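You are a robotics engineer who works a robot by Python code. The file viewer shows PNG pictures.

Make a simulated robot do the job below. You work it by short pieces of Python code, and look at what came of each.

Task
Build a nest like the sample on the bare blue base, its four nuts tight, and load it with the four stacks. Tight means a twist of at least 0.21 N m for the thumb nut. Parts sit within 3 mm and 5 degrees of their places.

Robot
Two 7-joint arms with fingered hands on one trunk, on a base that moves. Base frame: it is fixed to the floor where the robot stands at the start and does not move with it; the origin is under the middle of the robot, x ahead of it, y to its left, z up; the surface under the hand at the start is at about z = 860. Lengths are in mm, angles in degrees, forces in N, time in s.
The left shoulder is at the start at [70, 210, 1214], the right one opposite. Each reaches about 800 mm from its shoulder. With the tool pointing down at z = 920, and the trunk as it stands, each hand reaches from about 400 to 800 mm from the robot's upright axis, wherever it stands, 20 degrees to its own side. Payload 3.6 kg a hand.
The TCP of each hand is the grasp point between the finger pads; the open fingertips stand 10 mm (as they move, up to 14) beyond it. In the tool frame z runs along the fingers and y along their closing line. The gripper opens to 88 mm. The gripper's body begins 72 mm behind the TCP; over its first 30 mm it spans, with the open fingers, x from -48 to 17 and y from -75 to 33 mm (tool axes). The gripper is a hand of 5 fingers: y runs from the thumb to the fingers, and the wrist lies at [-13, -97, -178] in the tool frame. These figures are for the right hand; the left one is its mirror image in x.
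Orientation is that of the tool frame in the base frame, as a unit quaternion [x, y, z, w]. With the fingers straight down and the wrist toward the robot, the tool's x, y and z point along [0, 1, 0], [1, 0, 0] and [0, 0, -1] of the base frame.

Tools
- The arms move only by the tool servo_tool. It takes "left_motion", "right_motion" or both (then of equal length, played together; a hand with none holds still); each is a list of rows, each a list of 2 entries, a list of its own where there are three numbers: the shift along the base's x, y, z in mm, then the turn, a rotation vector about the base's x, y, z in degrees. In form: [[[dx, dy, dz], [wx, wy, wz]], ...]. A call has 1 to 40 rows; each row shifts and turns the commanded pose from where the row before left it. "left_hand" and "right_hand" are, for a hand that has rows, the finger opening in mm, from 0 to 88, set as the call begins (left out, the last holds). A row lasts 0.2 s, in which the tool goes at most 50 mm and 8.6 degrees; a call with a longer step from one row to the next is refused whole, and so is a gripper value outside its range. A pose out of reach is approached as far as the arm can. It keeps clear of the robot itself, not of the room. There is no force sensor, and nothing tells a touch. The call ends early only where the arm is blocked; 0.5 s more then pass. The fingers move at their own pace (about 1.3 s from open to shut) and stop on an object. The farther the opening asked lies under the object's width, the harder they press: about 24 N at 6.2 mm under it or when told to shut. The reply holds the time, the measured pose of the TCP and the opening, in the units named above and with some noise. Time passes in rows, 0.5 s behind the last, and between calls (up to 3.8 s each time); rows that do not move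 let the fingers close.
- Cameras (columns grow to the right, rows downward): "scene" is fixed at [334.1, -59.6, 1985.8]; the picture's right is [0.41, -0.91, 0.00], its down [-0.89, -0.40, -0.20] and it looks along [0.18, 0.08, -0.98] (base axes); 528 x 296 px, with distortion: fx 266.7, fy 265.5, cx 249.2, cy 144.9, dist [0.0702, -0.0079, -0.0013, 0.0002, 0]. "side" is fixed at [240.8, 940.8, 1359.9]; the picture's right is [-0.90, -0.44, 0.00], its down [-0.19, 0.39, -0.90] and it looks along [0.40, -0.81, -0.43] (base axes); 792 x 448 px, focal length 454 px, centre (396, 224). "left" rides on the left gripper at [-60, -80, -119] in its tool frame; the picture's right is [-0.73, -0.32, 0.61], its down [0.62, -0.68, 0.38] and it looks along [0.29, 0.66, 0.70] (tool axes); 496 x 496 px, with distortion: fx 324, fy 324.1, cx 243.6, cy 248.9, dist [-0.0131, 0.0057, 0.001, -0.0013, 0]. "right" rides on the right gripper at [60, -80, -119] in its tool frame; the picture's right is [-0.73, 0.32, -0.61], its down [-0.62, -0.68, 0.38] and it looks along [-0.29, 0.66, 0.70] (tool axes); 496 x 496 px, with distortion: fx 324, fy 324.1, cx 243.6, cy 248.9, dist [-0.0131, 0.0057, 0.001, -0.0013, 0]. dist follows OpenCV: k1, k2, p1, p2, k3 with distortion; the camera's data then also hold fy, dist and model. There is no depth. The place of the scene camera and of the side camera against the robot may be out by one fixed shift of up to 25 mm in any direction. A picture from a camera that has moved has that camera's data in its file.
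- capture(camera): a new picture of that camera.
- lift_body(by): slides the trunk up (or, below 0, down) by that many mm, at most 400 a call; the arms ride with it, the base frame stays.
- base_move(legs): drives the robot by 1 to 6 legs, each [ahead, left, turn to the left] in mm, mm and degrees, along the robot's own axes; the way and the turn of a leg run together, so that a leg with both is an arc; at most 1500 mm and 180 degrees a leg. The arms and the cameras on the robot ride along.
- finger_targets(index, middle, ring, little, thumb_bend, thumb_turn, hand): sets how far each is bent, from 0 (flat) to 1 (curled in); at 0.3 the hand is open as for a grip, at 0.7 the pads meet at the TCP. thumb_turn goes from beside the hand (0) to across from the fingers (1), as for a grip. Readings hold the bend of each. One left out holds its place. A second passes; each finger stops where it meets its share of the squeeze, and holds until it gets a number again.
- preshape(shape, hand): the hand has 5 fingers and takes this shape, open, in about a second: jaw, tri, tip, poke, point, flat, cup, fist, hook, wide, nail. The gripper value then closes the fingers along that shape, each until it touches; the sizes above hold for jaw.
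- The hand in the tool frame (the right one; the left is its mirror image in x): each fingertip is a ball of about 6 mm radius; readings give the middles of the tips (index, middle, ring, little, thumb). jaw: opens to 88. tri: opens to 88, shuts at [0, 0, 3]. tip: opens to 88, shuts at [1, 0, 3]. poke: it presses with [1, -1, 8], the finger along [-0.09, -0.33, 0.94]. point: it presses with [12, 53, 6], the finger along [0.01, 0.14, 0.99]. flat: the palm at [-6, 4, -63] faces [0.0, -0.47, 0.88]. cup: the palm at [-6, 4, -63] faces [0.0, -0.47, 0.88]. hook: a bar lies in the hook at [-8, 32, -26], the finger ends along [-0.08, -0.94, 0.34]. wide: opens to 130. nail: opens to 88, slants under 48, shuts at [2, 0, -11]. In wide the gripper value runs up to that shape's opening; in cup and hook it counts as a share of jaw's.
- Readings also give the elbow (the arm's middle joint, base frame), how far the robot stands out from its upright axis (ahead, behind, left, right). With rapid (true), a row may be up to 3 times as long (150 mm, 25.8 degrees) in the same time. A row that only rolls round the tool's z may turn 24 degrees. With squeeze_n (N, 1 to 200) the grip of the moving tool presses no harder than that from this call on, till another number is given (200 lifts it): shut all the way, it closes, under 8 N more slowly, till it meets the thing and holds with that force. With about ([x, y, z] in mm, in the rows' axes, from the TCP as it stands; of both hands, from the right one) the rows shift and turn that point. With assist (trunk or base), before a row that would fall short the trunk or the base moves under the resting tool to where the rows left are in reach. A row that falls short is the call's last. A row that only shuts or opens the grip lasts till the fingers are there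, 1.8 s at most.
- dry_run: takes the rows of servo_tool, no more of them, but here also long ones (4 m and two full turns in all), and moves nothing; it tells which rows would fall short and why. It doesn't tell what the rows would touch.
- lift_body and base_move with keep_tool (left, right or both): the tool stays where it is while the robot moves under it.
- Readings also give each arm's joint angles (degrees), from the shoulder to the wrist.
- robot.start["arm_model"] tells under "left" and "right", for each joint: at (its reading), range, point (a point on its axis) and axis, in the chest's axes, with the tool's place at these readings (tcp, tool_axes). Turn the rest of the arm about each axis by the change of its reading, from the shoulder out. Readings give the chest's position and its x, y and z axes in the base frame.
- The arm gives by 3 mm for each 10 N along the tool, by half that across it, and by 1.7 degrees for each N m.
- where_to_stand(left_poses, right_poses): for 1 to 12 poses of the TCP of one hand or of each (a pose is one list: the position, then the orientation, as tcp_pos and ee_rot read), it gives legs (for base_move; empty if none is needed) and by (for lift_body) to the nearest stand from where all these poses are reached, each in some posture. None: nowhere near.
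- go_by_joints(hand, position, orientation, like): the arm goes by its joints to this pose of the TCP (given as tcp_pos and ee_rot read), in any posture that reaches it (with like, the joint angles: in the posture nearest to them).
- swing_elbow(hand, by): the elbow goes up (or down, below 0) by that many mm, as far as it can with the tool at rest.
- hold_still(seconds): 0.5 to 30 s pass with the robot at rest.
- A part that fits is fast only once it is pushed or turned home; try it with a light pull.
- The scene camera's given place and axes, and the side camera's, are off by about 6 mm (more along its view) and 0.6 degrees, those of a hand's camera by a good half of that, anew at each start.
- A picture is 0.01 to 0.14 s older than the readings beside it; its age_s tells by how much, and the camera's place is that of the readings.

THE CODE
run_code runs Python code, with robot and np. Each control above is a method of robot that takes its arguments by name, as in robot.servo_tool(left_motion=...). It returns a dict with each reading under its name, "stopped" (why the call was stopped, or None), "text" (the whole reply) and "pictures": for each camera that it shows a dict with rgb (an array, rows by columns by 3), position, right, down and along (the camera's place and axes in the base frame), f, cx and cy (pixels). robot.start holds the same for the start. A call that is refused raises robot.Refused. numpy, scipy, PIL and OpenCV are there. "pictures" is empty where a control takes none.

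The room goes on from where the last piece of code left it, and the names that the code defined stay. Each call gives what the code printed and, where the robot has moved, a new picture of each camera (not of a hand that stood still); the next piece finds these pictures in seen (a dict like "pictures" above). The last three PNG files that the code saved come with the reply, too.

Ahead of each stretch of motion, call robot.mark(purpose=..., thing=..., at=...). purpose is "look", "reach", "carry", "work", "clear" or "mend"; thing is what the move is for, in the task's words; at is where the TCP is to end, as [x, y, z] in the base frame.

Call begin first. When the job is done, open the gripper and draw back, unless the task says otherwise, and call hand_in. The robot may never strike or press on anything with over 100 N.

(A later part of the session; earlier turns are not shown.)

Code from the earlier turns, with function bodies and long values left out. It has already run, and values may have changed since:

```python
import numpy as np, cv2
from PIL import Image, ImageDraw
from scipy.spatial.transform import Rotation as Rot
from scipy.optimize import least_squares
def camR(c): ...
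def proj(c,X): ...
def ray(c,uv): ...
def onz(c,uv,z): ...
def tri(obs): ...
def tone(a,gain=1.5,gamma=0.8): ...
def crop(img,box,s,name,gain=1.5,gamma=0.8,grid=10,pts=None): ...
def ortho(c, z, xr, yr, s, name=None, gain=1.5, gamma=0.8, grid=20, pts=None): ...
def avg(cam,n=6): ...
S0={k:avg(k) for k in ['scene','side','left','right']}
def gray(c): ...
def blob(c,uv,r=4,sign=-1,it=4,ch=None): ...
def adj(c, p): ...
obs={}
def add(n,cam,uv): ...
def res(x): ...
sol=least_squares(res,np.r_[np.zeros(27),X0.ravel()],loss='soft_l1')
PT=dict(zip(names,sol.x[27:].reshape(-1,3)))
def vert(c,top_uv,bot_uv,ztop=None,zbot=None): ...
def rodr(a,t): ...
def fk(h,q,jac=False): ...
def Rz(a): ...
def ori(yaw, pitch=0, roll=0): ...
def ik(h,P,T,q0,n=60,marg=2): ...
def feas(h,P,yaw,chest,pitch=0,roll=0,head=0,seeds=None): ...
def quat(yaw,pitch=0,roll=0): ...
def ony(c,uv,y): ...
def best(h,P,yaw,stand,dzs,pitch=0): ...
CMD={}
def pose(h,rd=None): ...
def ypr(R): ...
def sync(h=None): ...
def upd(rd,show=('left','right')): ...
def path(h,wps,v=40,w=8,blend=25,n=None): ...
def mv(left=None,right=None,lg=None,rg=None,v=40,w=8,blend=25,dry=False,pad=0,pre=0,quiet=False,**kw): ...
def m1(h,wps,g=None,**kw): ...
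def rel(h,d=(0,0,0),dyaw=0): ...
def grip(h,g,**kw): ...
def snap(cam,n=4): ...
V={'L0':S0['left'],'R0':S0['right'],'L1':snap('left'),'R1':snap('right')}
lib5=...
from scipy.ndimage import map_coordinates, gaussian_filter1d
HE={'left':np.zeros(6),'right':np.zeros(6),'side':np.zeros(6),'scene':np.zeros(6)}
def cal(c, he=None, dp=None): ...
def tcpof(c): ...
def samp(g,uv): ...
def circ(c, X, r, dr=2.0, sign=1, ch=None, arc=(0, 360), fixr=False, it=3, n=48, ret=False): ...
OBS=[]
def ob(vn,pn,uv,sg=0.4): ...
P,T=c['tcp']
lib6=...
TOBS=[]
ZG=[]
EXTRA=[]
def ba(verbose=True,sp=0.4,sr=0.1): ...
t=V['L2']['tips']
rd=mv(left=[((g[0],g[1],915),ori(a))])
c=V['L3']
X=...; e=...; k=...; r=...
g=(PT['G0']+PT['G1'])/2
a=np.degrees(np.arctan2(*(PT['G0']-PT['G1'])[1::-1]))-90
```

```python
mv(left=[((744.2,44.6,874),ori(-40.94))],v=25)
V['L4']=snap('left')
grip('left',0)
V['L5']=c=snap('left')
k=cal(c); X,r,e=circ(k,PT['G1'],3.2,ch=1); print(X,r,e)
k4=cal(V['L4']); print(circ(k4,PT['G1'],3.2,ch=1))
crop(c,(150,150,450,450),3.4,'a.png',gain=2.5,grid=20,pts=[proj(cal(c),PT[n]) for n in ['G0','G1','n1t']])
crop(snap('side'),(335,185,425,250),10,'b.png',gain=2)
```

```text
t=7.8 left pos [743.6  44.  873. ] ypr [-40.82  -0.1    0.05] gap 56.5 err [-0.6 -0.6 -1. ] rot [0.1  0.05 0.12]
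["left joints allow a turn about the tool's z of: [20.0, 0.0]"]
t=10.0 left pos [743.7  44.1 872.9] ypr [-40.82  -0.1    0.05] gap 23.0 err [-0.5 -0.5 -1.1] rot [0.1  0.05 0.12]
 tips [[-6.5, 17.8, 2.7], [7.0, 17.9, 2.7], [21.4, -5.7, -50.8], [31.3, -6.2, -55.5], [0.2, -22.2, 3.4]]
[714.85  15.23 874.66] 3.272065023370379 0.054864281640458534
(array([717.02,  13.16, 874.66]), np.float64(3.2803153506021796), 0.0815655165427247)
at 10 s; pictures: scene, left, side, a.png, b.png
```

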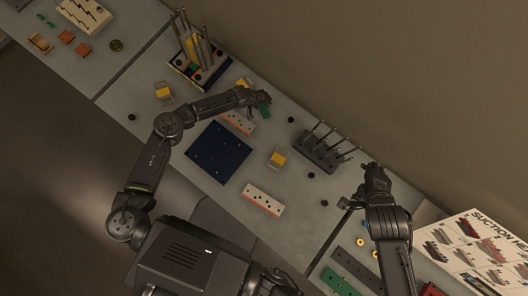

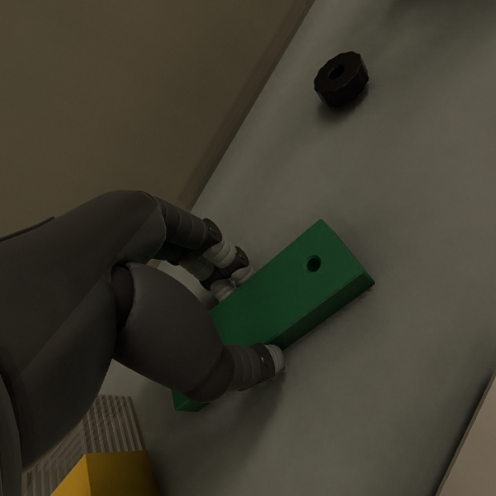

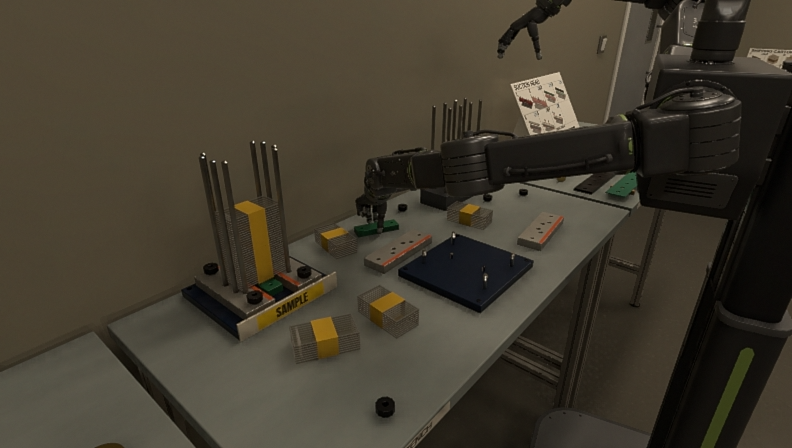

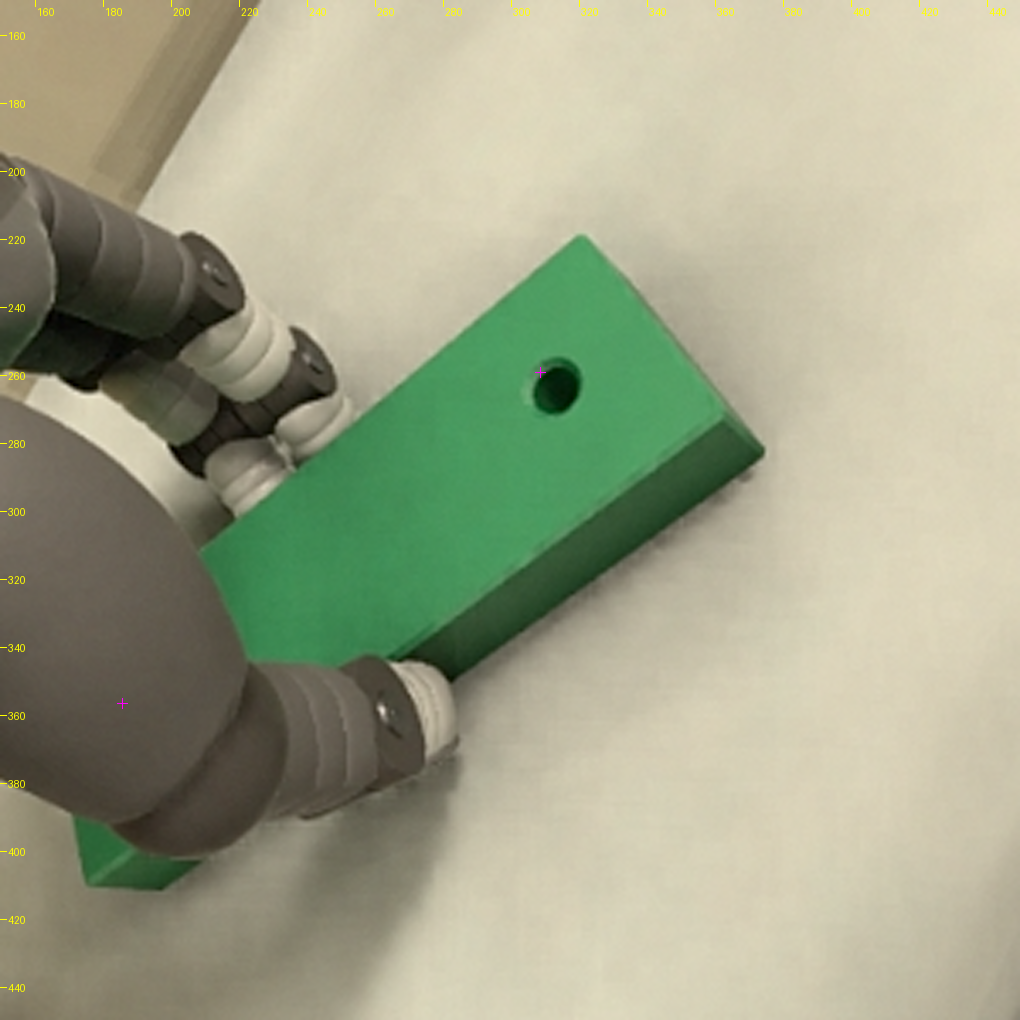

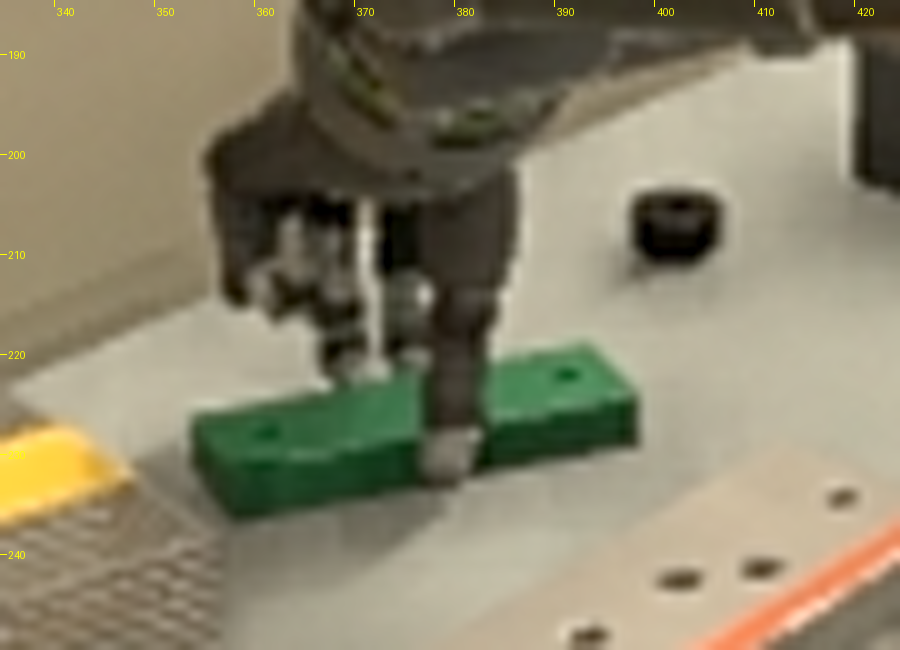

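```python
lib7=r'''
from scipy.ndimage import spline_filter
def prep(c):
    a=np.sqrt(np.clip(c['rgb'].astype(np.float32),0,255)); a=c['rgb'].astype(np.float32)
    return [spline_filter(a[...,i],3) for i in range(3)]
def edges(c,F,Xs,Ds,rng=3.0):
    uv=proj(c,Xs); t=proj(c,Xs+Ds*0.2)-uv; t/=np.linalg.norm(t,axis=1)[:,None]; nr=np.c_[-t[:,1],t[:,0]]
    s=np.arange(-rng,rng+.01,0.1); I=0
    for o in (-1,0,1):
        q=uv[:,None]+nr[:,None]*s[None,:,None]+t[:,None]*o*0.8
        I=I+np.stack([map_coordinates(f,[q[...,1],q[...,0]],order=3,mode='nearest',prefilter=False) for f in F],-1)/3
    G=np.linalg.norm(gaussian_filter1d(I,4,axis=1,order=1,mode='nearest'),axis=2)*10; j=G.argmax(1)
    H,W=c['rgb'].shape[:2]
    ok=(j>1)&(j<len(s)-2)&(G.max(1)>1.5)&(uv[:,0]>rng)&(uv[:,1]>rng)&(uv[:,0]<W-1-rng)&(uv[:,1]<H-1-rng)
    return uv+nr*s[j][:,None],nr,ok
def seg(a,b,t0=0.05,t1=0.95,step=2.0):
    a=np.array(a,float);b=np.array(b,float); L=np.linalg.norm(b-a); return a,b,np.linspace(t0,t1,max(3,int(L*(t1-t0)/step)))
def fitm(c,model,p0,sig,rngs=(4,2,1.5),mask=None,name=None,s=3,gain=2.5,box=None):
    # model(p)->(points, tangents) in the base frame; fixed number of points
    cs=c if isinstance(c,list) else [c]; ms=model if isinstance(model,list) else [model]
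    Fs=[prep(k) for k in cs]; p=np.array(p0,float); p0=p.copy(); sig=np.array(sig,float)
    for rng in rngs:
        D=[]
        for k,F,m in zip(cs,Fs,ms):
            X,T=m(p); E,nr,ok=edges(k,F,X,T,rng)
            if mask is not None and k.get('cam') in mask:
                M=mask[k['cam']]; q=np.clip(E.round().astype(int),0,495); ok&=~M[q[:,1],q[:,0]]
            D.append((E,nr,ok))
        def f(y):
            return np.concatenate([(((proj(k,m(p0+y*sig)[0])-E)*nr).sum(1))[ok]/0.3 for k,m,(E,nr,ok) in zip(cs,ms,D)]+[np.repeat(y/4,16)])
        so=least_squares(f,(p-p0)/sig,loss='cauchy',f_scale=1.5); p=p0+so.x*sig
    r=so.fun[:-16*len(p)]*0.3; sd_=np.sqrt(np.diag(np.linalg.pinv(so.jac.T@so.jac)))*sig
    if name:
        k=cs[0]; uv=proj(k,ms[0](p)[0]); b=box or (*(uv.min(0)-20),*(uv.max(0)+20)); b=[max(int(t),0) for t in b]
        im=crop(k,b,s,None,gain=gain,grid=20); d=ImageDraw.Draw(im)
        for q,o in zip(uv,D[0][2]):
            x=(q[0]-b[0]+.5)*s-.5;y=(q[1]-b[1]+.5)*s-.5; d.ellipse([x-1,y-1,x+1,y+1],fill=(255,0,255) if o else (0,0,255))
        im.save(name)
    return p,sd_,(len(r),round(float(np.median(np.abs(r))),2))
def segs(L):
    X=[];T=[]
    for a,b,n,t0,t1 in L:
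        a=np.array(a,float);b=np.array(b,float); t=np.linspace(t0,t1,n); X.append(a+(b-a)*t[:,None]); T.append(np.tile((b-a)/np.linalg.norm(b-a),(n,1)))
    return np.concatenate(X),np.concatenate(T)
def ring(cn,r,n=24,a0=0,a1=360):
    th=np.radians(np.linspace(a0,a1,n,endpoint=False)); return np.array(cn,float)+r*np.c_[np.cos(th),np.sin(th),0*th],np.c_[-np.sin(th),np.cos(th),0*th]
def cat(*A): return np.concatenate([a[0] for a in A]),np.concatenate([a[1] for a in A])
def place(XT,p):
    R=Rot.from_euler('ZXY',[p[3],p[4],p[5]],degrees=True).as_matrix(); return XT[0]@R.T+p[:3],XT[1]@R.T
def Rof(p): return Rot.from_euler('ZXY',[p[3],p[4],p[5]],degrees=True).as_matrix()
def poly(pts):
    m=np.zeros((496,496),np.uint8); cv2.fillPoly(m,[np.array(pts,np.int32)],1); return m>0
'''
open('lib.py','a').write(lib7); exec(lib7)
# object frame: origin in the middle of the top, x across (thumb -> fingers), y along
def boxm(L,W,H,holes,far=False):
    l,w=L/2,W/2
    S=[((w,-l,0),(w,l,0),40,.03,.97),((-w,-l,0),(-w,l,0),40,.03,.97),((-w,-l,-H),(-w,l,-H),40,.03,.97),((-w,-l,0),(w,-l,0),16,.08,.92),((-w,l,0),(w,l,0),16,.08,.92),((-w,l,0),(-w,l,-H),6,.15,.85),((-w,-l,0),(-w,-l,-H),6,.15,.85)]
    return cat(segs(S),*[ring((x,y,0),r) for x,y,r in holes])
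k=cal(V['L2'])
m=lambda p:place(boxm(p[6],p[7],p[8],[(0,40,3.2),(0,-40,3.2)]),p)
print(fitm(k,m,[*g,a,0,0,110,32,14],[2,2,.01,1,.01,.01,3,2,1],name='a.png',s=6))
MASK={'left':poly([(0,230),(120,185),(160,192),(212,212),(252,250),(255,268),(232,296),(210,310),(226,342),(278,340),(288,365),(280,380),(240,394),(212,403),(180,402),(168,387),(115,360),(20,480),(0,496)])}
k=cal(V['L5'])
m=lambda p:place(boxm(110,32,14,[(0,40,3.25),(0,-40,3.25)]),p)
print(fitm(k,m,[g[0]-3,g[1]+2,g[2],a,0,0],[2,2,.01,1,.01,.01],mask=MASK))
print(fitm(k,m,[g[0]-3,g[1]+2,g[2],a,0,0],[2,2,1,1,2,2],name='b.png',s=4,mask=MASK))
k=cal(V['L4'])
print(fitm(k,m,[*g,a,0,0],[2,2,.01,1,.01,.01],mask=MASK))
print(fitm(k,m,[*g,a,0,0],[2,2,1,1,2,2],mask=MASK))
```

```text
(array([743.97,  43.25, 874.67, -40.96,  -0.  ,  -0.  , 111.38,  33.97,  14.32]), array([0.05, 0.06, 0.01, 0.05, 0.01, 0.01, 0.19, 0.08, 0.14]), (212, 0.1))
(array([740.03,  45.73, 874.67, -40.65,  -0.  ,  -0.  ]), array([0.04, 0.04, 0.01, 0.06, 0.01, 0.01]), (120, 0.44))
(array([738.26,  46.41, 878.16, -41.95,  -2.68,  -0.87]), array([0.08, 0.04, 0.13, 0.08, 0.12, 0.15]), (115, 0.2))
(array([742.37,  43.55, 874.67, -41.01,  -0.  ,  -0.  ]), array([0.05, 0.05, 0.01, 0.1 , 0.01, 0.01]), (105, 0.32))
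(array([740.65,  44.28, 878.24, -42.21,  -2.14,  -1.04]), array([0.09, 0.05, 0.15, 0.1 , 0.16, 0.16]), (105, 0.19))
at 10 s; pictures: a.png, b.png
```

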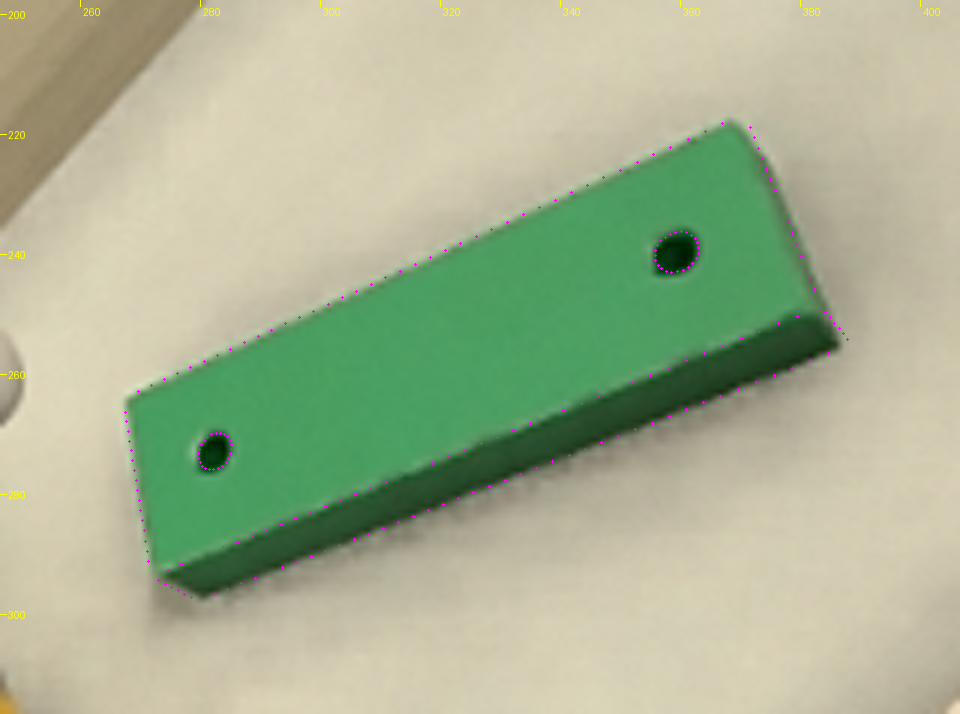

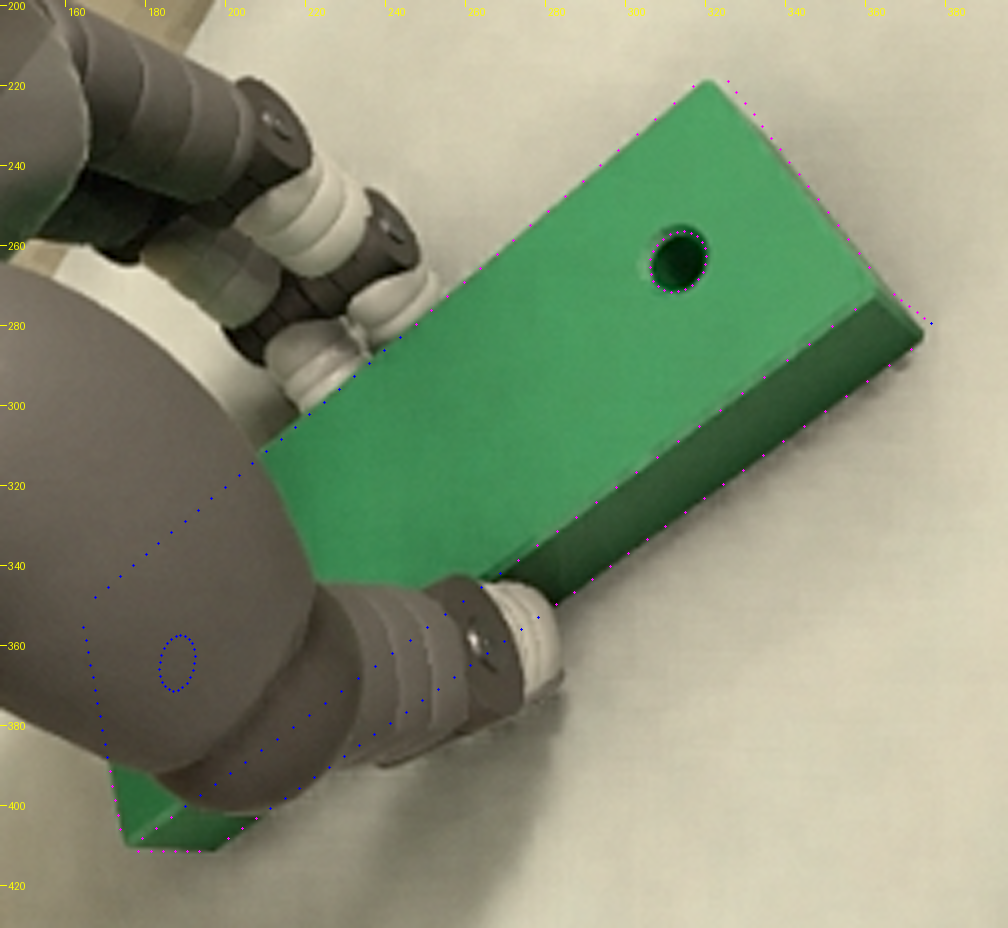

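```python
def gm(L,W,H,b=0.5,hr=3.25):
    l,w=L/2,W/2
    S=[((w-b*.6,-l,0),(w-b*.6,l,0),40,.03,.97),((-w,-l,-b),(-w,l,-b),40,.03,.97),((-w,-l,-H+b*.6),(-w,l,-H+b*.6),40,.03,.97),((-w,-l,-H+b),(w,-l,-H+b),16,.08,.92),((-w,l-b*.6,0),(w,l-b*.6,0),24,.03,.92),((-w+.2,l-.2,0),(-w+.2,l-.2,-H),8,.15,.85)]
    return cat(segs(S),ring((0,40,-0.3),hr),ring((0,-40,-0.3),hr))
k=cal(V['L4'])
m=lambda p:place(gm(p[6],p[7],p[8]),p)
p4,s_,e=fitm(k,m,[*g,a,0,0,110,34,14],[2,2,.01,.05,.01,.01,2,1,1],mask=MASK,name='a.png',s=4); print(p4,e)
GM=gm(*p4[6:9])
m=lambda p:place(GM,p)
for vn in ['L4','L5']:
    k=cal(V[vn])
    p=p4[:6]+([-2.3,2,0,0,0,0] if vn=='L5' else 0)
    print(vn,fitm(k,m,p,[2,2,.01,1,.01,.01],mask=MASK))
    print(vn,fitm(k,m,p,[2,2,1,1,2,2],mask=MASK))
for vn in ['L4','L5']:
    k=cal(V[vn]); print(circ(k,PT['n1t'],4.3,dr=1.5),PT['n1t'])
```

```text
[743.64  43.25 874.67 -40.99   0.     0.   109.68  33.89  14.89] (100, 0.1)
L4 (array([743.66,  43.24, 874.67, -41.05,   0.  ,   0.  ]), array([0.03, 0.03, 0.01, 0.05, 0.01, 0.01]), (100, 0.1))
L4 (array([743.61,  43.21, 874.77, -40.96,   0.27,  -0.08]), array([0.06, 0.04, 0.12, 0.08, 0.13, 0.15]), (100, 0.1))
L5 (array([741.23,  45.46, 874.67, -40.61,   0.  ,   0.  ]), array([0.03, 0.03, 0.01, 0.04, 0.01, 0.01]), (113, 0.11))
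L5 (array([741.17,  45.45, 874.79, -40.58,   0.11,   0.06]), array([0.05, 0.04, 0.09, 0.07, 0.11, 0.15]), (113, 0.11))
(array([735.82, -94.56, 875.58]), np.float64(4.266830707677002), 0.1272985095168635) [736.64 -94.69 875.58]
(array([735.8 , -94.58, 875.58]), np.float64(4.208795624919247), 0.1011722424723871) [736.64 -94.69 875.58]
at 10 s; pictures: a.png
```

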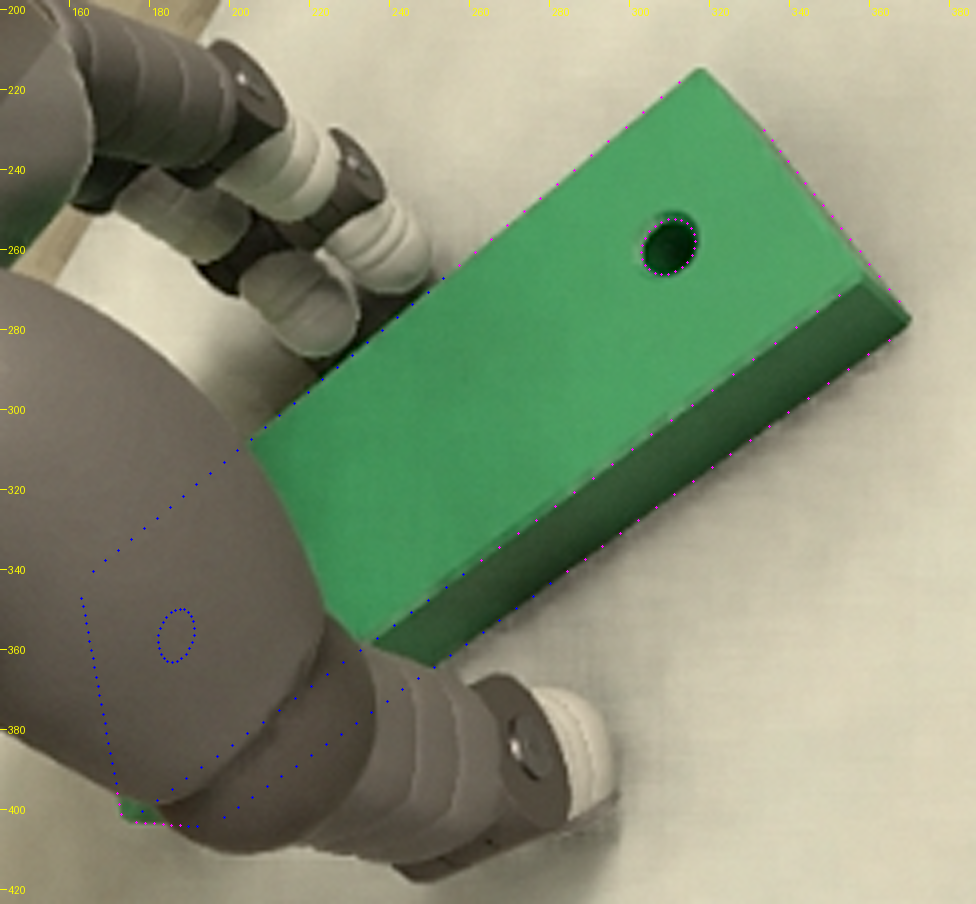

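```python
def intool(c,p):
    P,T=tcpof(c); return T.T@(np.array(p[:3])-P),T.T@Rof(p)
def toolfor(rel_,pos,yaw):
    t,Rr=rel_; T=Rz(yaw)@Rr.T; return np.array(pos,float)-T@t,T
def fake(h,P,T):
    c=dict(S0[h]); P0,T0=S0[h]['tcp']; Rr=T@T0.T
    c['position']=np.array(P)+Rr@(c['position']-P0)
    for a_ in ['right','down','along']: c[a_]=Rr@c[a_]
    c['tcp']=(np.array(P,float),T); c.pop('dp',None); return cal(c)
k=cal(V['L5']); p5=fitm(k,m,p4[:6]+[-2.3,2,0,0,0,0],[2,2,.01,1,.01,.01],mask=MASK)[0]
Grel=intool(V['L5'],p5); print(Grel[0])
for P,y in [((540,105,965),-85),((520,112,960),-95),((500,120,950),-100)]:
    k=fake('left',P,ori(y)); print(P,{n:proj(k,PT[n]).round().tolist() for n in ['dF','dN','sFL','sFR','sNL','sNR','kNR']})
mv(left=[rel('left',(0,0,50)),((640,80,960),ori(-65)),((520,112,960),ori(-95))],dry=True)
```

```text
[-0.58 -2.76 -1.76]
(540, 105, 965) {'dF': [364.0, 351.0], 'dN': [531.0, 313.0], 'sFL': [314.0, 469.0], 'sFR': [285.0, 276.0], 'sNL': [795.0, 456.0], 'sNR': [560.0, 170.0], 'kNR': [540.0, 134.0]}
(520, 112, 960) {'dF': [329.0, 351.0], 'dN': [464.0, 290.0], 'sFL': [293.0, 475.0], 'sFR': [247.0, 291.0], 'sNL': [664.0, 369.0], 'sNR': [463.0, 163.0], 'kNR': [448.0, 137.0]}
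(500, 120, 950) {'dF': [291.0, 359.0], 'dN': [411.0, 289.0], 'sFL': [258.0, 487.0], 'sFR': [212.0, 305.0], 'sNL': [579.0, 348.0], 'sNR': [401.0, 169.0], 'kNR': [393.0, 145.0]}
10 rows: every row is in reach
left fingertips at the last pose, as now bent (base frame): [[511.0, 95.0, 956.0], [525.0, 93.0, 956.0], [541.0, 116.0, 1010.0], [551.0, 115.0, 1015.0], [521.0, 134.0, 956.0]]
at 10 s; pictures: scene, side
```

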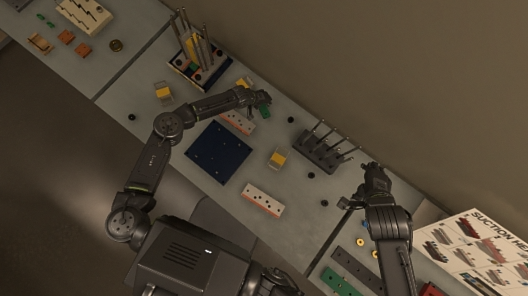

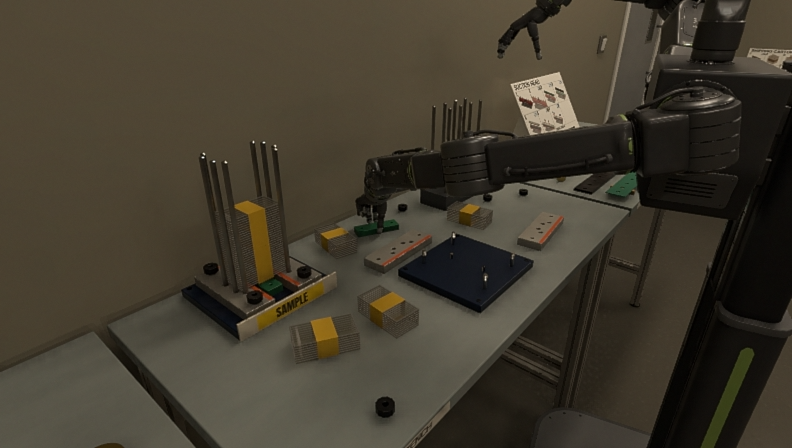

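```python
robot.mark(purpose='carry',thing='green strip onto the dowels of the blue base',at=[477,130,890])
mv(left=[rel('left',(0,0,50)),((640,80,960),ori(-65)),((520,112,955),ori(-97))])
V['L6']=c=snap('left')
crop(c,(200,100,496,496),3,'a.png',gain=3,grid=20,pts=[proj(cal(c),PT[n]) for n in ['dF','dN','sFL','sFR','sNL','sNR','kNR']])
def held(c,rel_):
    P,T=tcpof(c); R=T@rel_[1]; e=Rot.from_matrix(R).as_euler('ZXY',degrees=True); return np.r_[P+T@rel_[0],e]
ph=held(c,Grel); print(ph); print(fitm(cal(c),m,ph,[1,1,1,1,2,2],mask=MASK))
```

```text
t=12.6 left pos [519.5 110.3 953.3] ypr [-96.88   0.1    0.24] gap 23.0 err [-0.5 -1.7 -1.7] rot [-0.13 -0.22  0.12]
["left joints allow a turn about the tool's z of: [100.0, -200.0]"]
[519.25 113.12 955.06 -96.67   0.19  -0.2 ]
(array([518.34, 111.38, 952.84, -95.12,   2.49,   0.88]), array([0.07, 0.14, 0.25, 0.15, 0.27, 0.16]), (109, 0.19))
at 13 s; pictures: scene, left, side, a.png
```

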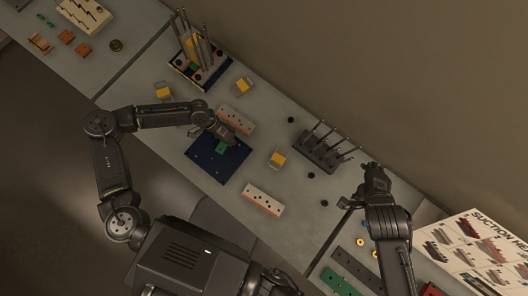

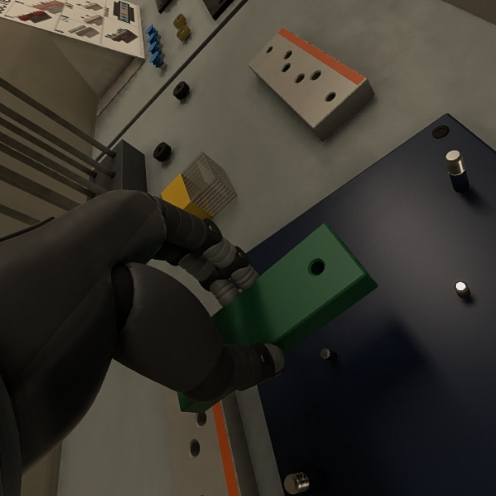

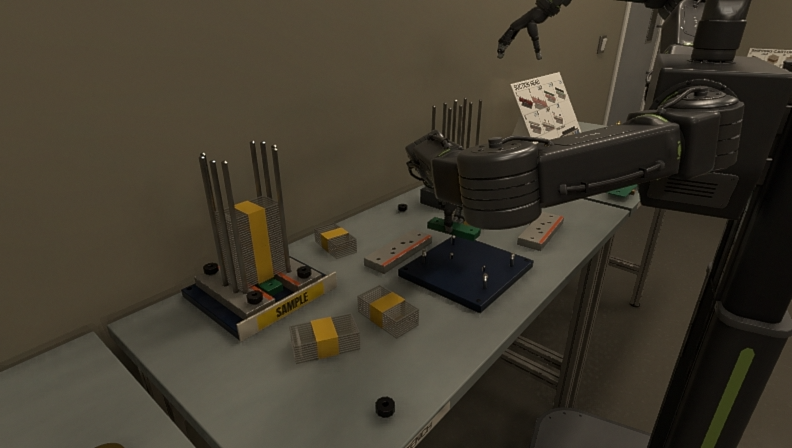

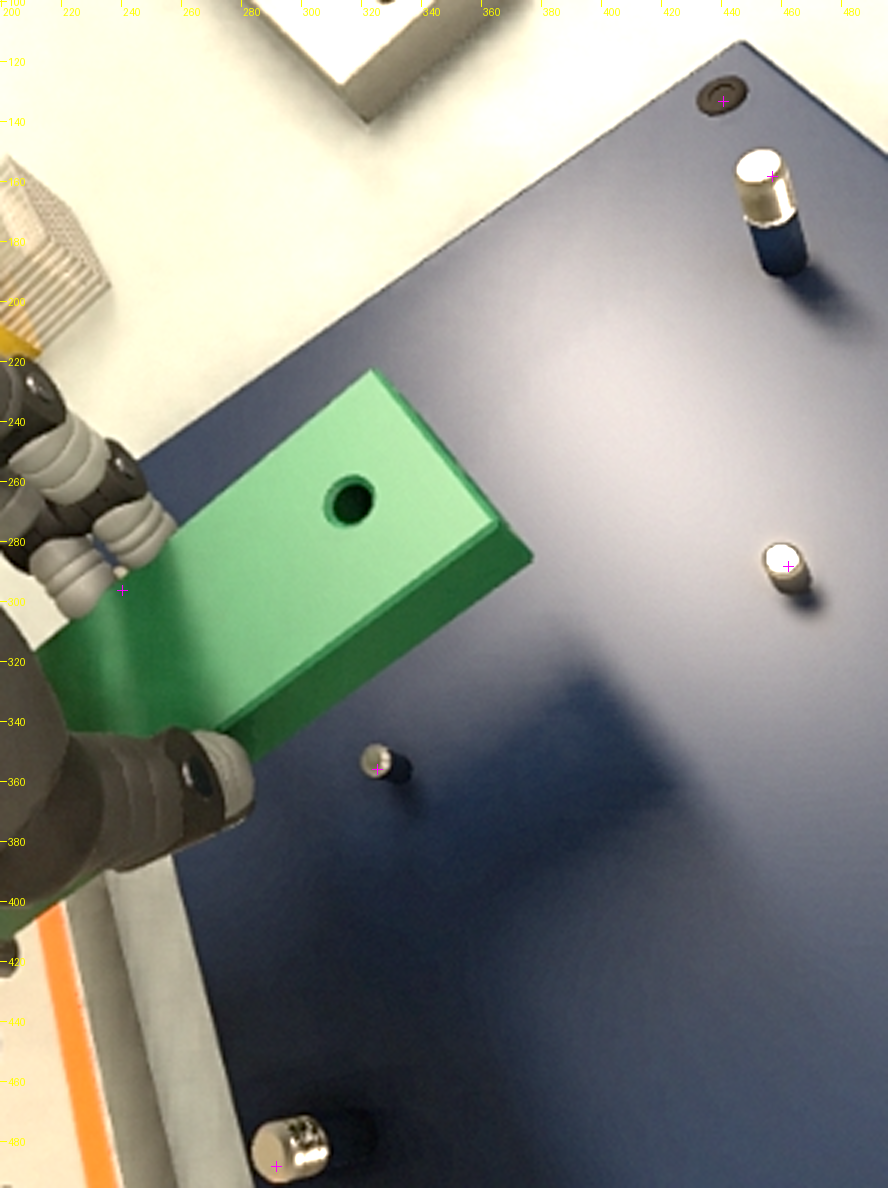

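```python
c=V['L6'];k=cal(c)
for n,uv,r in [('dF',(324.5,353.5),2.8),('dN',(460.2,285.6),2.6),('sFL',(291.3,483.3),3.6),('sNR',(452.7,155),3.5)]:
    X,r_,e=circ(k,onz(k,uv,PT[n][2]),r,dr=1.0,sign=-1); print(n,X,r_,e,proj(k,X)); ob('L6',n,proj(k,X),0.5)
X,r_,e=circ(k,onz(k,(440,131.3),PT['kNR'][2]),5.5,dr=1.5); print(X,r_,e); ob('L6','kNR',proj(k,X),0.5)
pts=[]
for n in ['B0','B1','B2','B3','B4','B5']:
    uv=blob(c,proj(k,PT[n])+[-1,-1],5 if n<'B4' else 4); pts.append(uv); ob('L6',n,uv,0.4)
for n in ['n2','n3']:
    uv=blob(c,proj(k,PT[n]),11); pts.append(uv); ob('L6',n,uv,0.8)
for n,uv in [('A4',(201.3,418.5)),('A3',(195.3,448))]:
    X,r_,e=circ(k,onz(k,uv,PT[n][2]),5.2); print(n,X,PT[n],r_,e); pts.append(proj(k,X)); ob('L6',n,proj(k,X),0.4)
for vn in ['L4','L5']:
    kk=cal(V[vn]); ob(vn,'n1t',proj(kk,circ(kk,PT['n1t'],4.3,dr=1.5)[0]),0.5)
kk=cal(V['L4']); ob('L4','G1',proj(kk,circ(kk,PT['G1'],3.25,ch=1)[0]),0.3)
ba(2)
for n in ['dF','dN','sFL','sFR','sNL','sNR','kNR','A0','G1']: print(n,PT[n])
crop(c,(140,20,390,180),4,'a.png',gain=2,pts=pts)
crop(c,(270,330,350,496),7,'b.png',gain=4,pts=[proj(cal(c),PT[n]) for n in ['dF','sFL']])
crop(c,(420,110,496,310),6,'c.png',gain=1.5,pts=[proj(cal(c),PT[n]) for n in ['dN','sNR','kNR']])
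```

```text
dF [514.54 120.39 888.18] 3.0190847011823134 0.05300794272814069 [324.72 353.02]
dN [437.23 139.78 888.14] 2.0835022577682554 0.050898428443672206 [460.13 285.66]
sFL [560.91 165.52 906.75] 4.455154928892787 0.13178329465073224 [291.76 484.63]
sNR [389.98  93.99 906.72] 3.054863827579637 0.04300306459109904 [452.3 154.8]
[366.81  57.09 877.34] 5.073889711717025 0.12320026909332649
A4 [623.49  92.69 878.26] [624.57  94.13 878.26] 4.7688456283374165 0.10631938313761147
A3 [637.43 106.49 878.27] [638.63 108.08 878.27] 4.847523372067201 0.07512780164628374
cost 17.3 n 351
left [-3.09  0.09 -1.93  0.12  0.2   0.21] +- [0.61 0.63 1.14 0.1  0.13 0.13]
right [ 0.16  0.28 -0.13  0.14  0.02 -0.03] +- [1.8  1.82 1.73 0.19 0.2  0.21]
  L0 rms 0.17 max 0.30 n1t [ 0.05  0.1  -0.16  0.08  0.01  0.02]
  L1 rms 0.12 max 0.19 A2 [-0.16  0.01  0.03  0.01  0.03  0.01]
  L2 rms 0.08 max 0.11 G1 [ 0.01 -0.33 -0.07 -0.05  0.01 -0.05]
  L3 rms 0.05 max 0.06 G1 [-0.31 -0.06 -0.1  -0.    0.01 -0.01]
  L4 rms 0.06 max 0.08 G1 [ 0.24  0.09  0.14 -0.    0.    0.  ]
  L5 rms 0.14 max 0.14 n1t [ 0.16  0.05  0.06 -0.01  0.    0.02]
  L6 rms 0.14 max 0.44 n3 [-0.01  0.11  0.08 -0.02 -0.02  0.  ]
  R0 rms 0.12 max 0.23 tN1 [0.01 0.   0.   0.   0.02 0.  ]
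  scene0 rms 0.19 max 0.43 sFL 
  side0 rms 0.26 max 0.86 sNR 
{'tip L2': [[0.6, -0.8], [0.8, -2.2], [-4.6, 1.9]]}
dF [514.01 121.5  889.04]
dN [436.59 140.76 888.99]
sFL [560.45 166.6  907.56]
sFR [533.94  59.95 907.58]
sNL [417.4  202.42 907.65]
sNR [389.5   94.95 907.54]
kNR [366.51  58.16 878.31]
A0 [652.93 197.72 879.02]
G1 [716.62  13.07 875.12]
at 13 s; pictures: a.png, b.png, c.png
```

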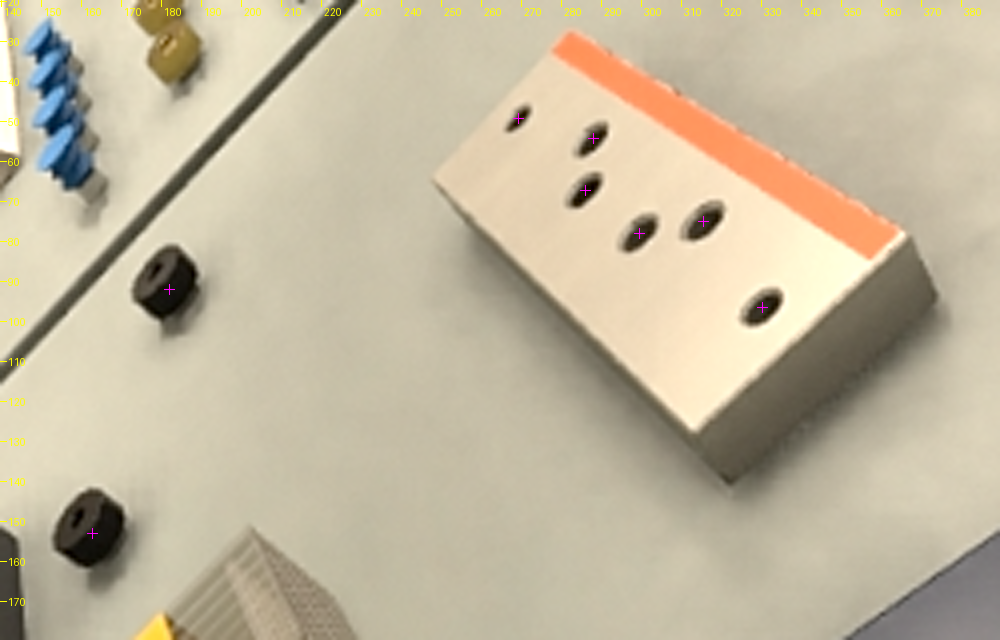

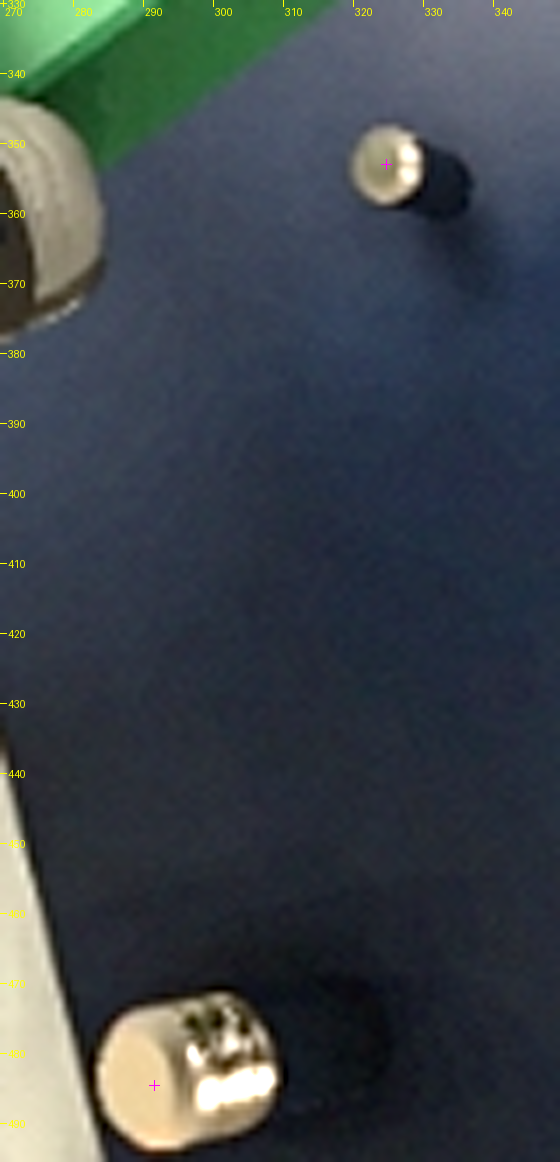

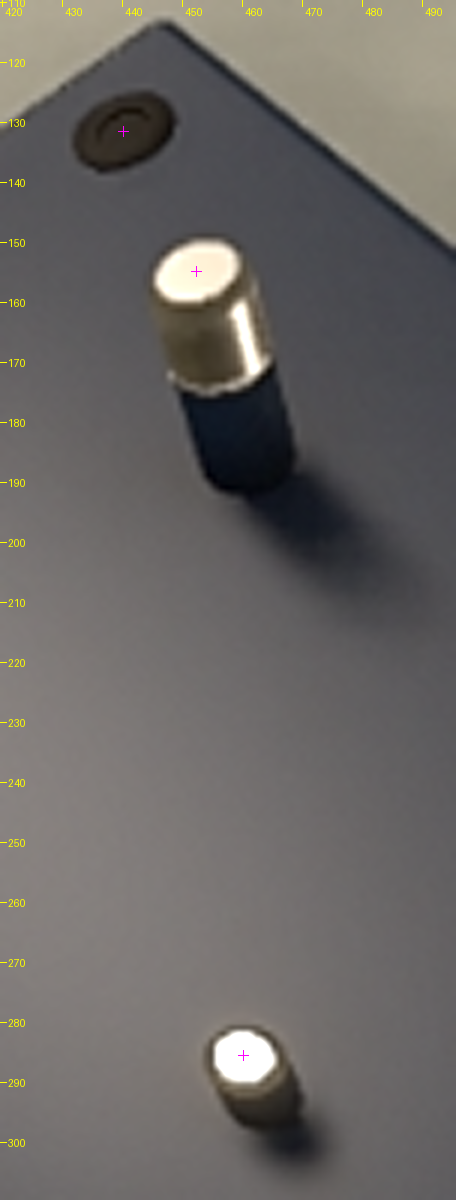

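```python
ob('L6','sFL',(289.0,484.0),0.4); ob('L6','dF',(324.0,353.0),0.4); ob('L6','dN',(460.13,285.66),0.25); ob('L6','sNR',(452.3,154.8),0.25)
def basec(D):
    if 'sFL' not in D: return np.zeros(1)
    c=(D['sFL']+D['sFR']+D['sNL']+D['sNR'])[:2]/4; u=(D['sFL']+D['sFR']-D['sNL']-D['sNR'])[:2]/2; v=(D['sFL']-D['sFR']+D['sNL']-D['sNR'])[:2]/2
    un=u/np.linalg.norm(u); d=(D['dF']-D['dN'])[:2]
    return np.r_[(D['sFL']-D['sFR']-D['sNL']+D['sNR'])[:2],un@v,(D['dF']+D['dN'])[:2]/2-c,un[0]*d[1]-un[1]*d[0],np.linalg.norm(d)-np.linalg.norm(D['G0']-D['G1']),np.linalg.norm(u)-np.linalg.norm(D['A0']-D['A5']),np.linalg.norm(u)-np.linalg.norm(D['B0']-D['B5'])]/0.08
EXTRA[:]=[basec]
ba(2)
def nest():
    c=(PT['sFL']+PT['sFR']+PT['sNL']+PT['sNR'])/4; u=(PT['sFL']+PT['sFR']-PT['sNL']-PT['sNR'])/2; v=(PT['sFL']-PT['sFR']+PT['sNL']-PT['sNR'])/2
    return c,np.degrees(np.arctan2(u[1],u[0])),np.linalg.norm(u),np.linalg.norm(v)
print(nest(),PT['dF'],PT['dN'],np.linalg.norm(PT['dF']-PT['dN']))
g=(PT['G0']+PT['G1'])/2; a=np.degrees(np.arctan2(*(PT['G0']-PT['G1'])[1::-1]))-90; print(g,a)
k=cal(V['L4']); mm=lambda p:place(gm(p[6],p[7],p[8]),p)
p4,s_,e=fitm(k,mm,[*g,a,0,0,110,34,14.5],[2,2,.01,.05,.01,.01,2,1,1],mask=MASK); print(p4,e)
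GM=gm(*p4[6:9])
p5=fitm(cal(V['L5']),m,p4[:6]+[-2.3,2,0,0,0,0],[2,2,.01,1,.01,.01],mask=MASK)[0]; Grel=intool(V['L5'],p5); print(Grel[0])
c=V['L6']; ph=held(c,Grel); print(ph)
p6=fitm(cal(c),m,ph,[1,1,1,1,2,2],rngs=(6,4,3,2),mask=MASK,name='a.png',s=4,gain=3); print(p6)
crop(V['L5'],(160,200,390,425),4,'b.png',gain=3,grid=20)
print(V['L5']['tips'],c['tips'])
```

```text
cost 20.3 n 360
left [-3.43 -0.21 -2.04  0.08  0.28  0.26] +- [0.59 0.61 1.14 0.09 0.13 0.13]
right [ 0.43  0.19 -0.09  0.15  0.05 -0.03] +- [1.78 1.81 1.71 0.19 0.2  0.21]
  L0 rms 0.26 max 0.52 dF [ 0.07  0.07 -0.09  0.07  0.02  0.02]
  L1 rms 0.11 max 0.19 A2 [-0.17 -0.03  0.01 -0.    0.04  0.  ]
  L2 rms 0.08 max 0.12 G1 [-0.03 -0.29 -0.07 -0.05  0.02 -0.06]
  L3 rms 0.06 max 0.06 G1 [-0.34 -0.05 -0.11 -0.    0.01 -0.01]
  L4 rms 0.09 max 0.10 G1 [ 0.31  0.1   0.18 -0.    0.01 -0.  ]
  L5 rms 0.17 max 0.17 n1t [ 0.19  0.06  0.08 -0.01  0.    0.03]
  L6 rms 0.13 max 0.33 n3 [-0.04  0.11 -0.01 -0.05 -0.04  0.01]
  R0 rms 0.12 max 0.23 tN1 [0.   0.01 0.   0.   0.02 0.  ]
  scene0 rms 0.19 max 0.47 sFL 
  side0 rms 0.31 max 1.15 sNR 
{'tip L2': [[0.5, -0.6], [0.7, -2.0], [-4.8, 1.9]]}
(array([475.34, 131.2 , 909.26]), np.float64(-14.239979396528724), np.float64(147.98685581754836), np.float64(109.63865889499309)) [514.12 121.36 889.42] [436.57 141.04 889.39] 80.01099741441027
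[742.36  43.37 875.77] -40.96311225174114
[742.75  43.31 875.77 -41.     0.     0.   109.83  33.91  14.93] (100, 0.11)
[-1.41 -3.7  -2.79]
[518.48 114.26 956.07 -96.66   0.25  -0.24]
(array([517.15, 113.55, 956.94, -94.45,   4.1 ,   5.15]), array([0.06, 0.07, 0.11, 0.1 , 0.14, 0.15]), (122, 0.24))
[[ -6.5  17.8   2.7]
 [  7.   17.9   2.7]
 [ 21.4  -5.7 -50.8]
 [ 31.3  -6.2 -55.5]
 [  0.2 -22.2   3.4]] [[ -6.5  17.8   2.7]
 [  7.   17.9   2.7]
 [ 21.5  -3.9 -55.4]
 [ 30.9  -4.  -58.6]
 [  0.2 -22.2   3.4]]
at 13 s; pictures: a.png, b.png
```

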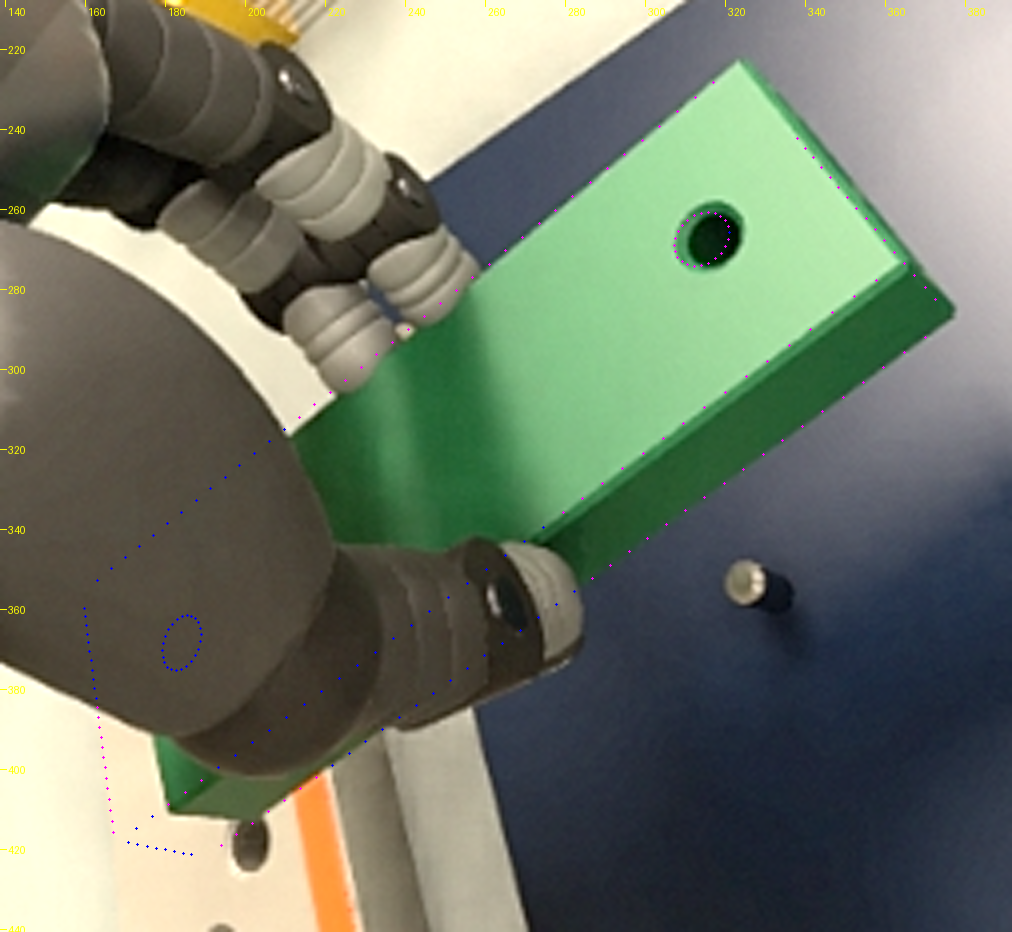

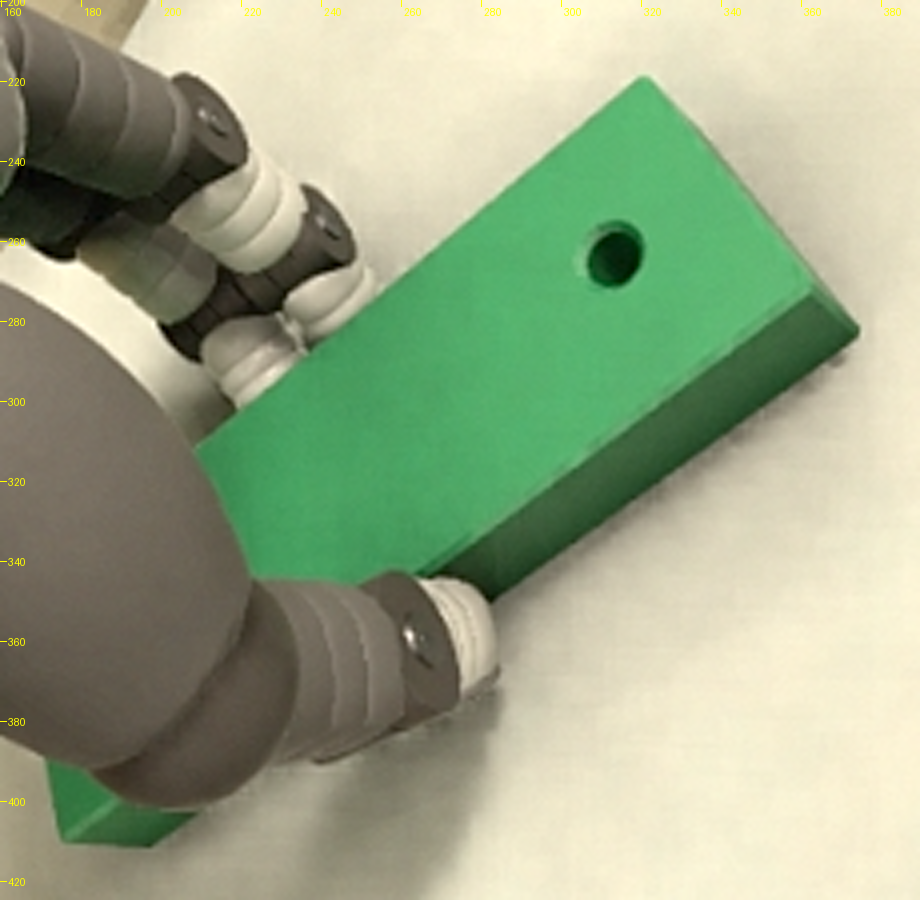

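```python
k5=cal(V['L5']);k6=cal(V['L6'])
pairs=[((320.5,218.5),(324,222.5),-0.4),((374.5,282),(377.5,285.8),-14.5),((313,263),(316.2,266.2),0),((175,409.5),(180.8,410),-.4),((197.5,411),(202.5,411.8),-14.5)]
Xo=np.array([Rof(p5).T@(onz(k5,a_,p5[2]+z)-p5[:3]) for a_,b_,z in pairs]); print(Xo)
U=np.array([b_ for a_,b_,z in pairs])
f=lambda p:np.r_[(proj(k6,Xo@Rof(p).T+p[:3])-U).ravel()/0.4,(p-ph)/[1,1,4,0.5,3,3]]
so=least_squares(f,ph); print(so.x,so.x-ph,so.fun.round(1))
def gm2(L=110,W=34,H=15,b=0.8,hr=3.7):
    l,w=L/2,W/2
    S=[((w-b,-l,0),(w-b,l,0),40,.03,.35),((-w+b,-l,0),(-w+b,l,0),40,.03,.5),((-w,-l,-H+b*.5),(-w,l,-H+b*.5),40,.03,.45),((-w,-l,-H+b*.5),(-w,l,-H+b*.5),8,.85,.97),((-w,-l+b,0),(w,-l+b,0),16,.08,.92),((-w,l-b,0),(w,l-b,0),10,.03,.35),((-w+.2,l-.2,0),(-w+.2,l-.2,-H),8,.15,.7),((-w+.2,-l+.2,0),(-w+.2,-l+.2,-H),8,.3,.9)]
    return cat(segs(S),ring((0,-40,0),hr))
m2=lambda p:place(gm2(b=p[6],hr=p[7]),p)
p6=fitm(k6,m2,np.r_[so.x,0.8,3.7],[1,1,1,1,2,2,.3,.3],rngs=(2,1.5,1.5),mask=MASK,name='a.png',s=4,gain=2.5); print(p6,p6[0][:6]-ph)
```

```text
[[ 16.66 -54.51  -0.39]
 [-16.39 -54.75 -14.5 ]
 [  0.2  -40.45   0.  ]
 [-16.22  54.9   -0.41]
 [-16.97  53.89 -14.51]]
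[516.64 112.21 952.95 -96.91  -0.56   0.92] [-1.85 -2.05 -3.12 -0.26 -0.81  1.16] [-0.1 -0.3 -0.  -0.4  0.2  0.9 -0.7  0.2  0.5  0.  -1.8 -2.1 -0.8 -0.5 -0.3  0.4]
(array([516.32, 112.41, 953.63, -96.63,  -0.38,   0.95,   0.88,   4.06]), array([0.05, 0.12, 0.19, 0.07, 0.11, 0.24, 0.06, 0.04]), (179, 0.1)) [-2.16 -1.85 -2.44  0.02 -0.63  1.19]
at 13 s; pictures: a.png
```

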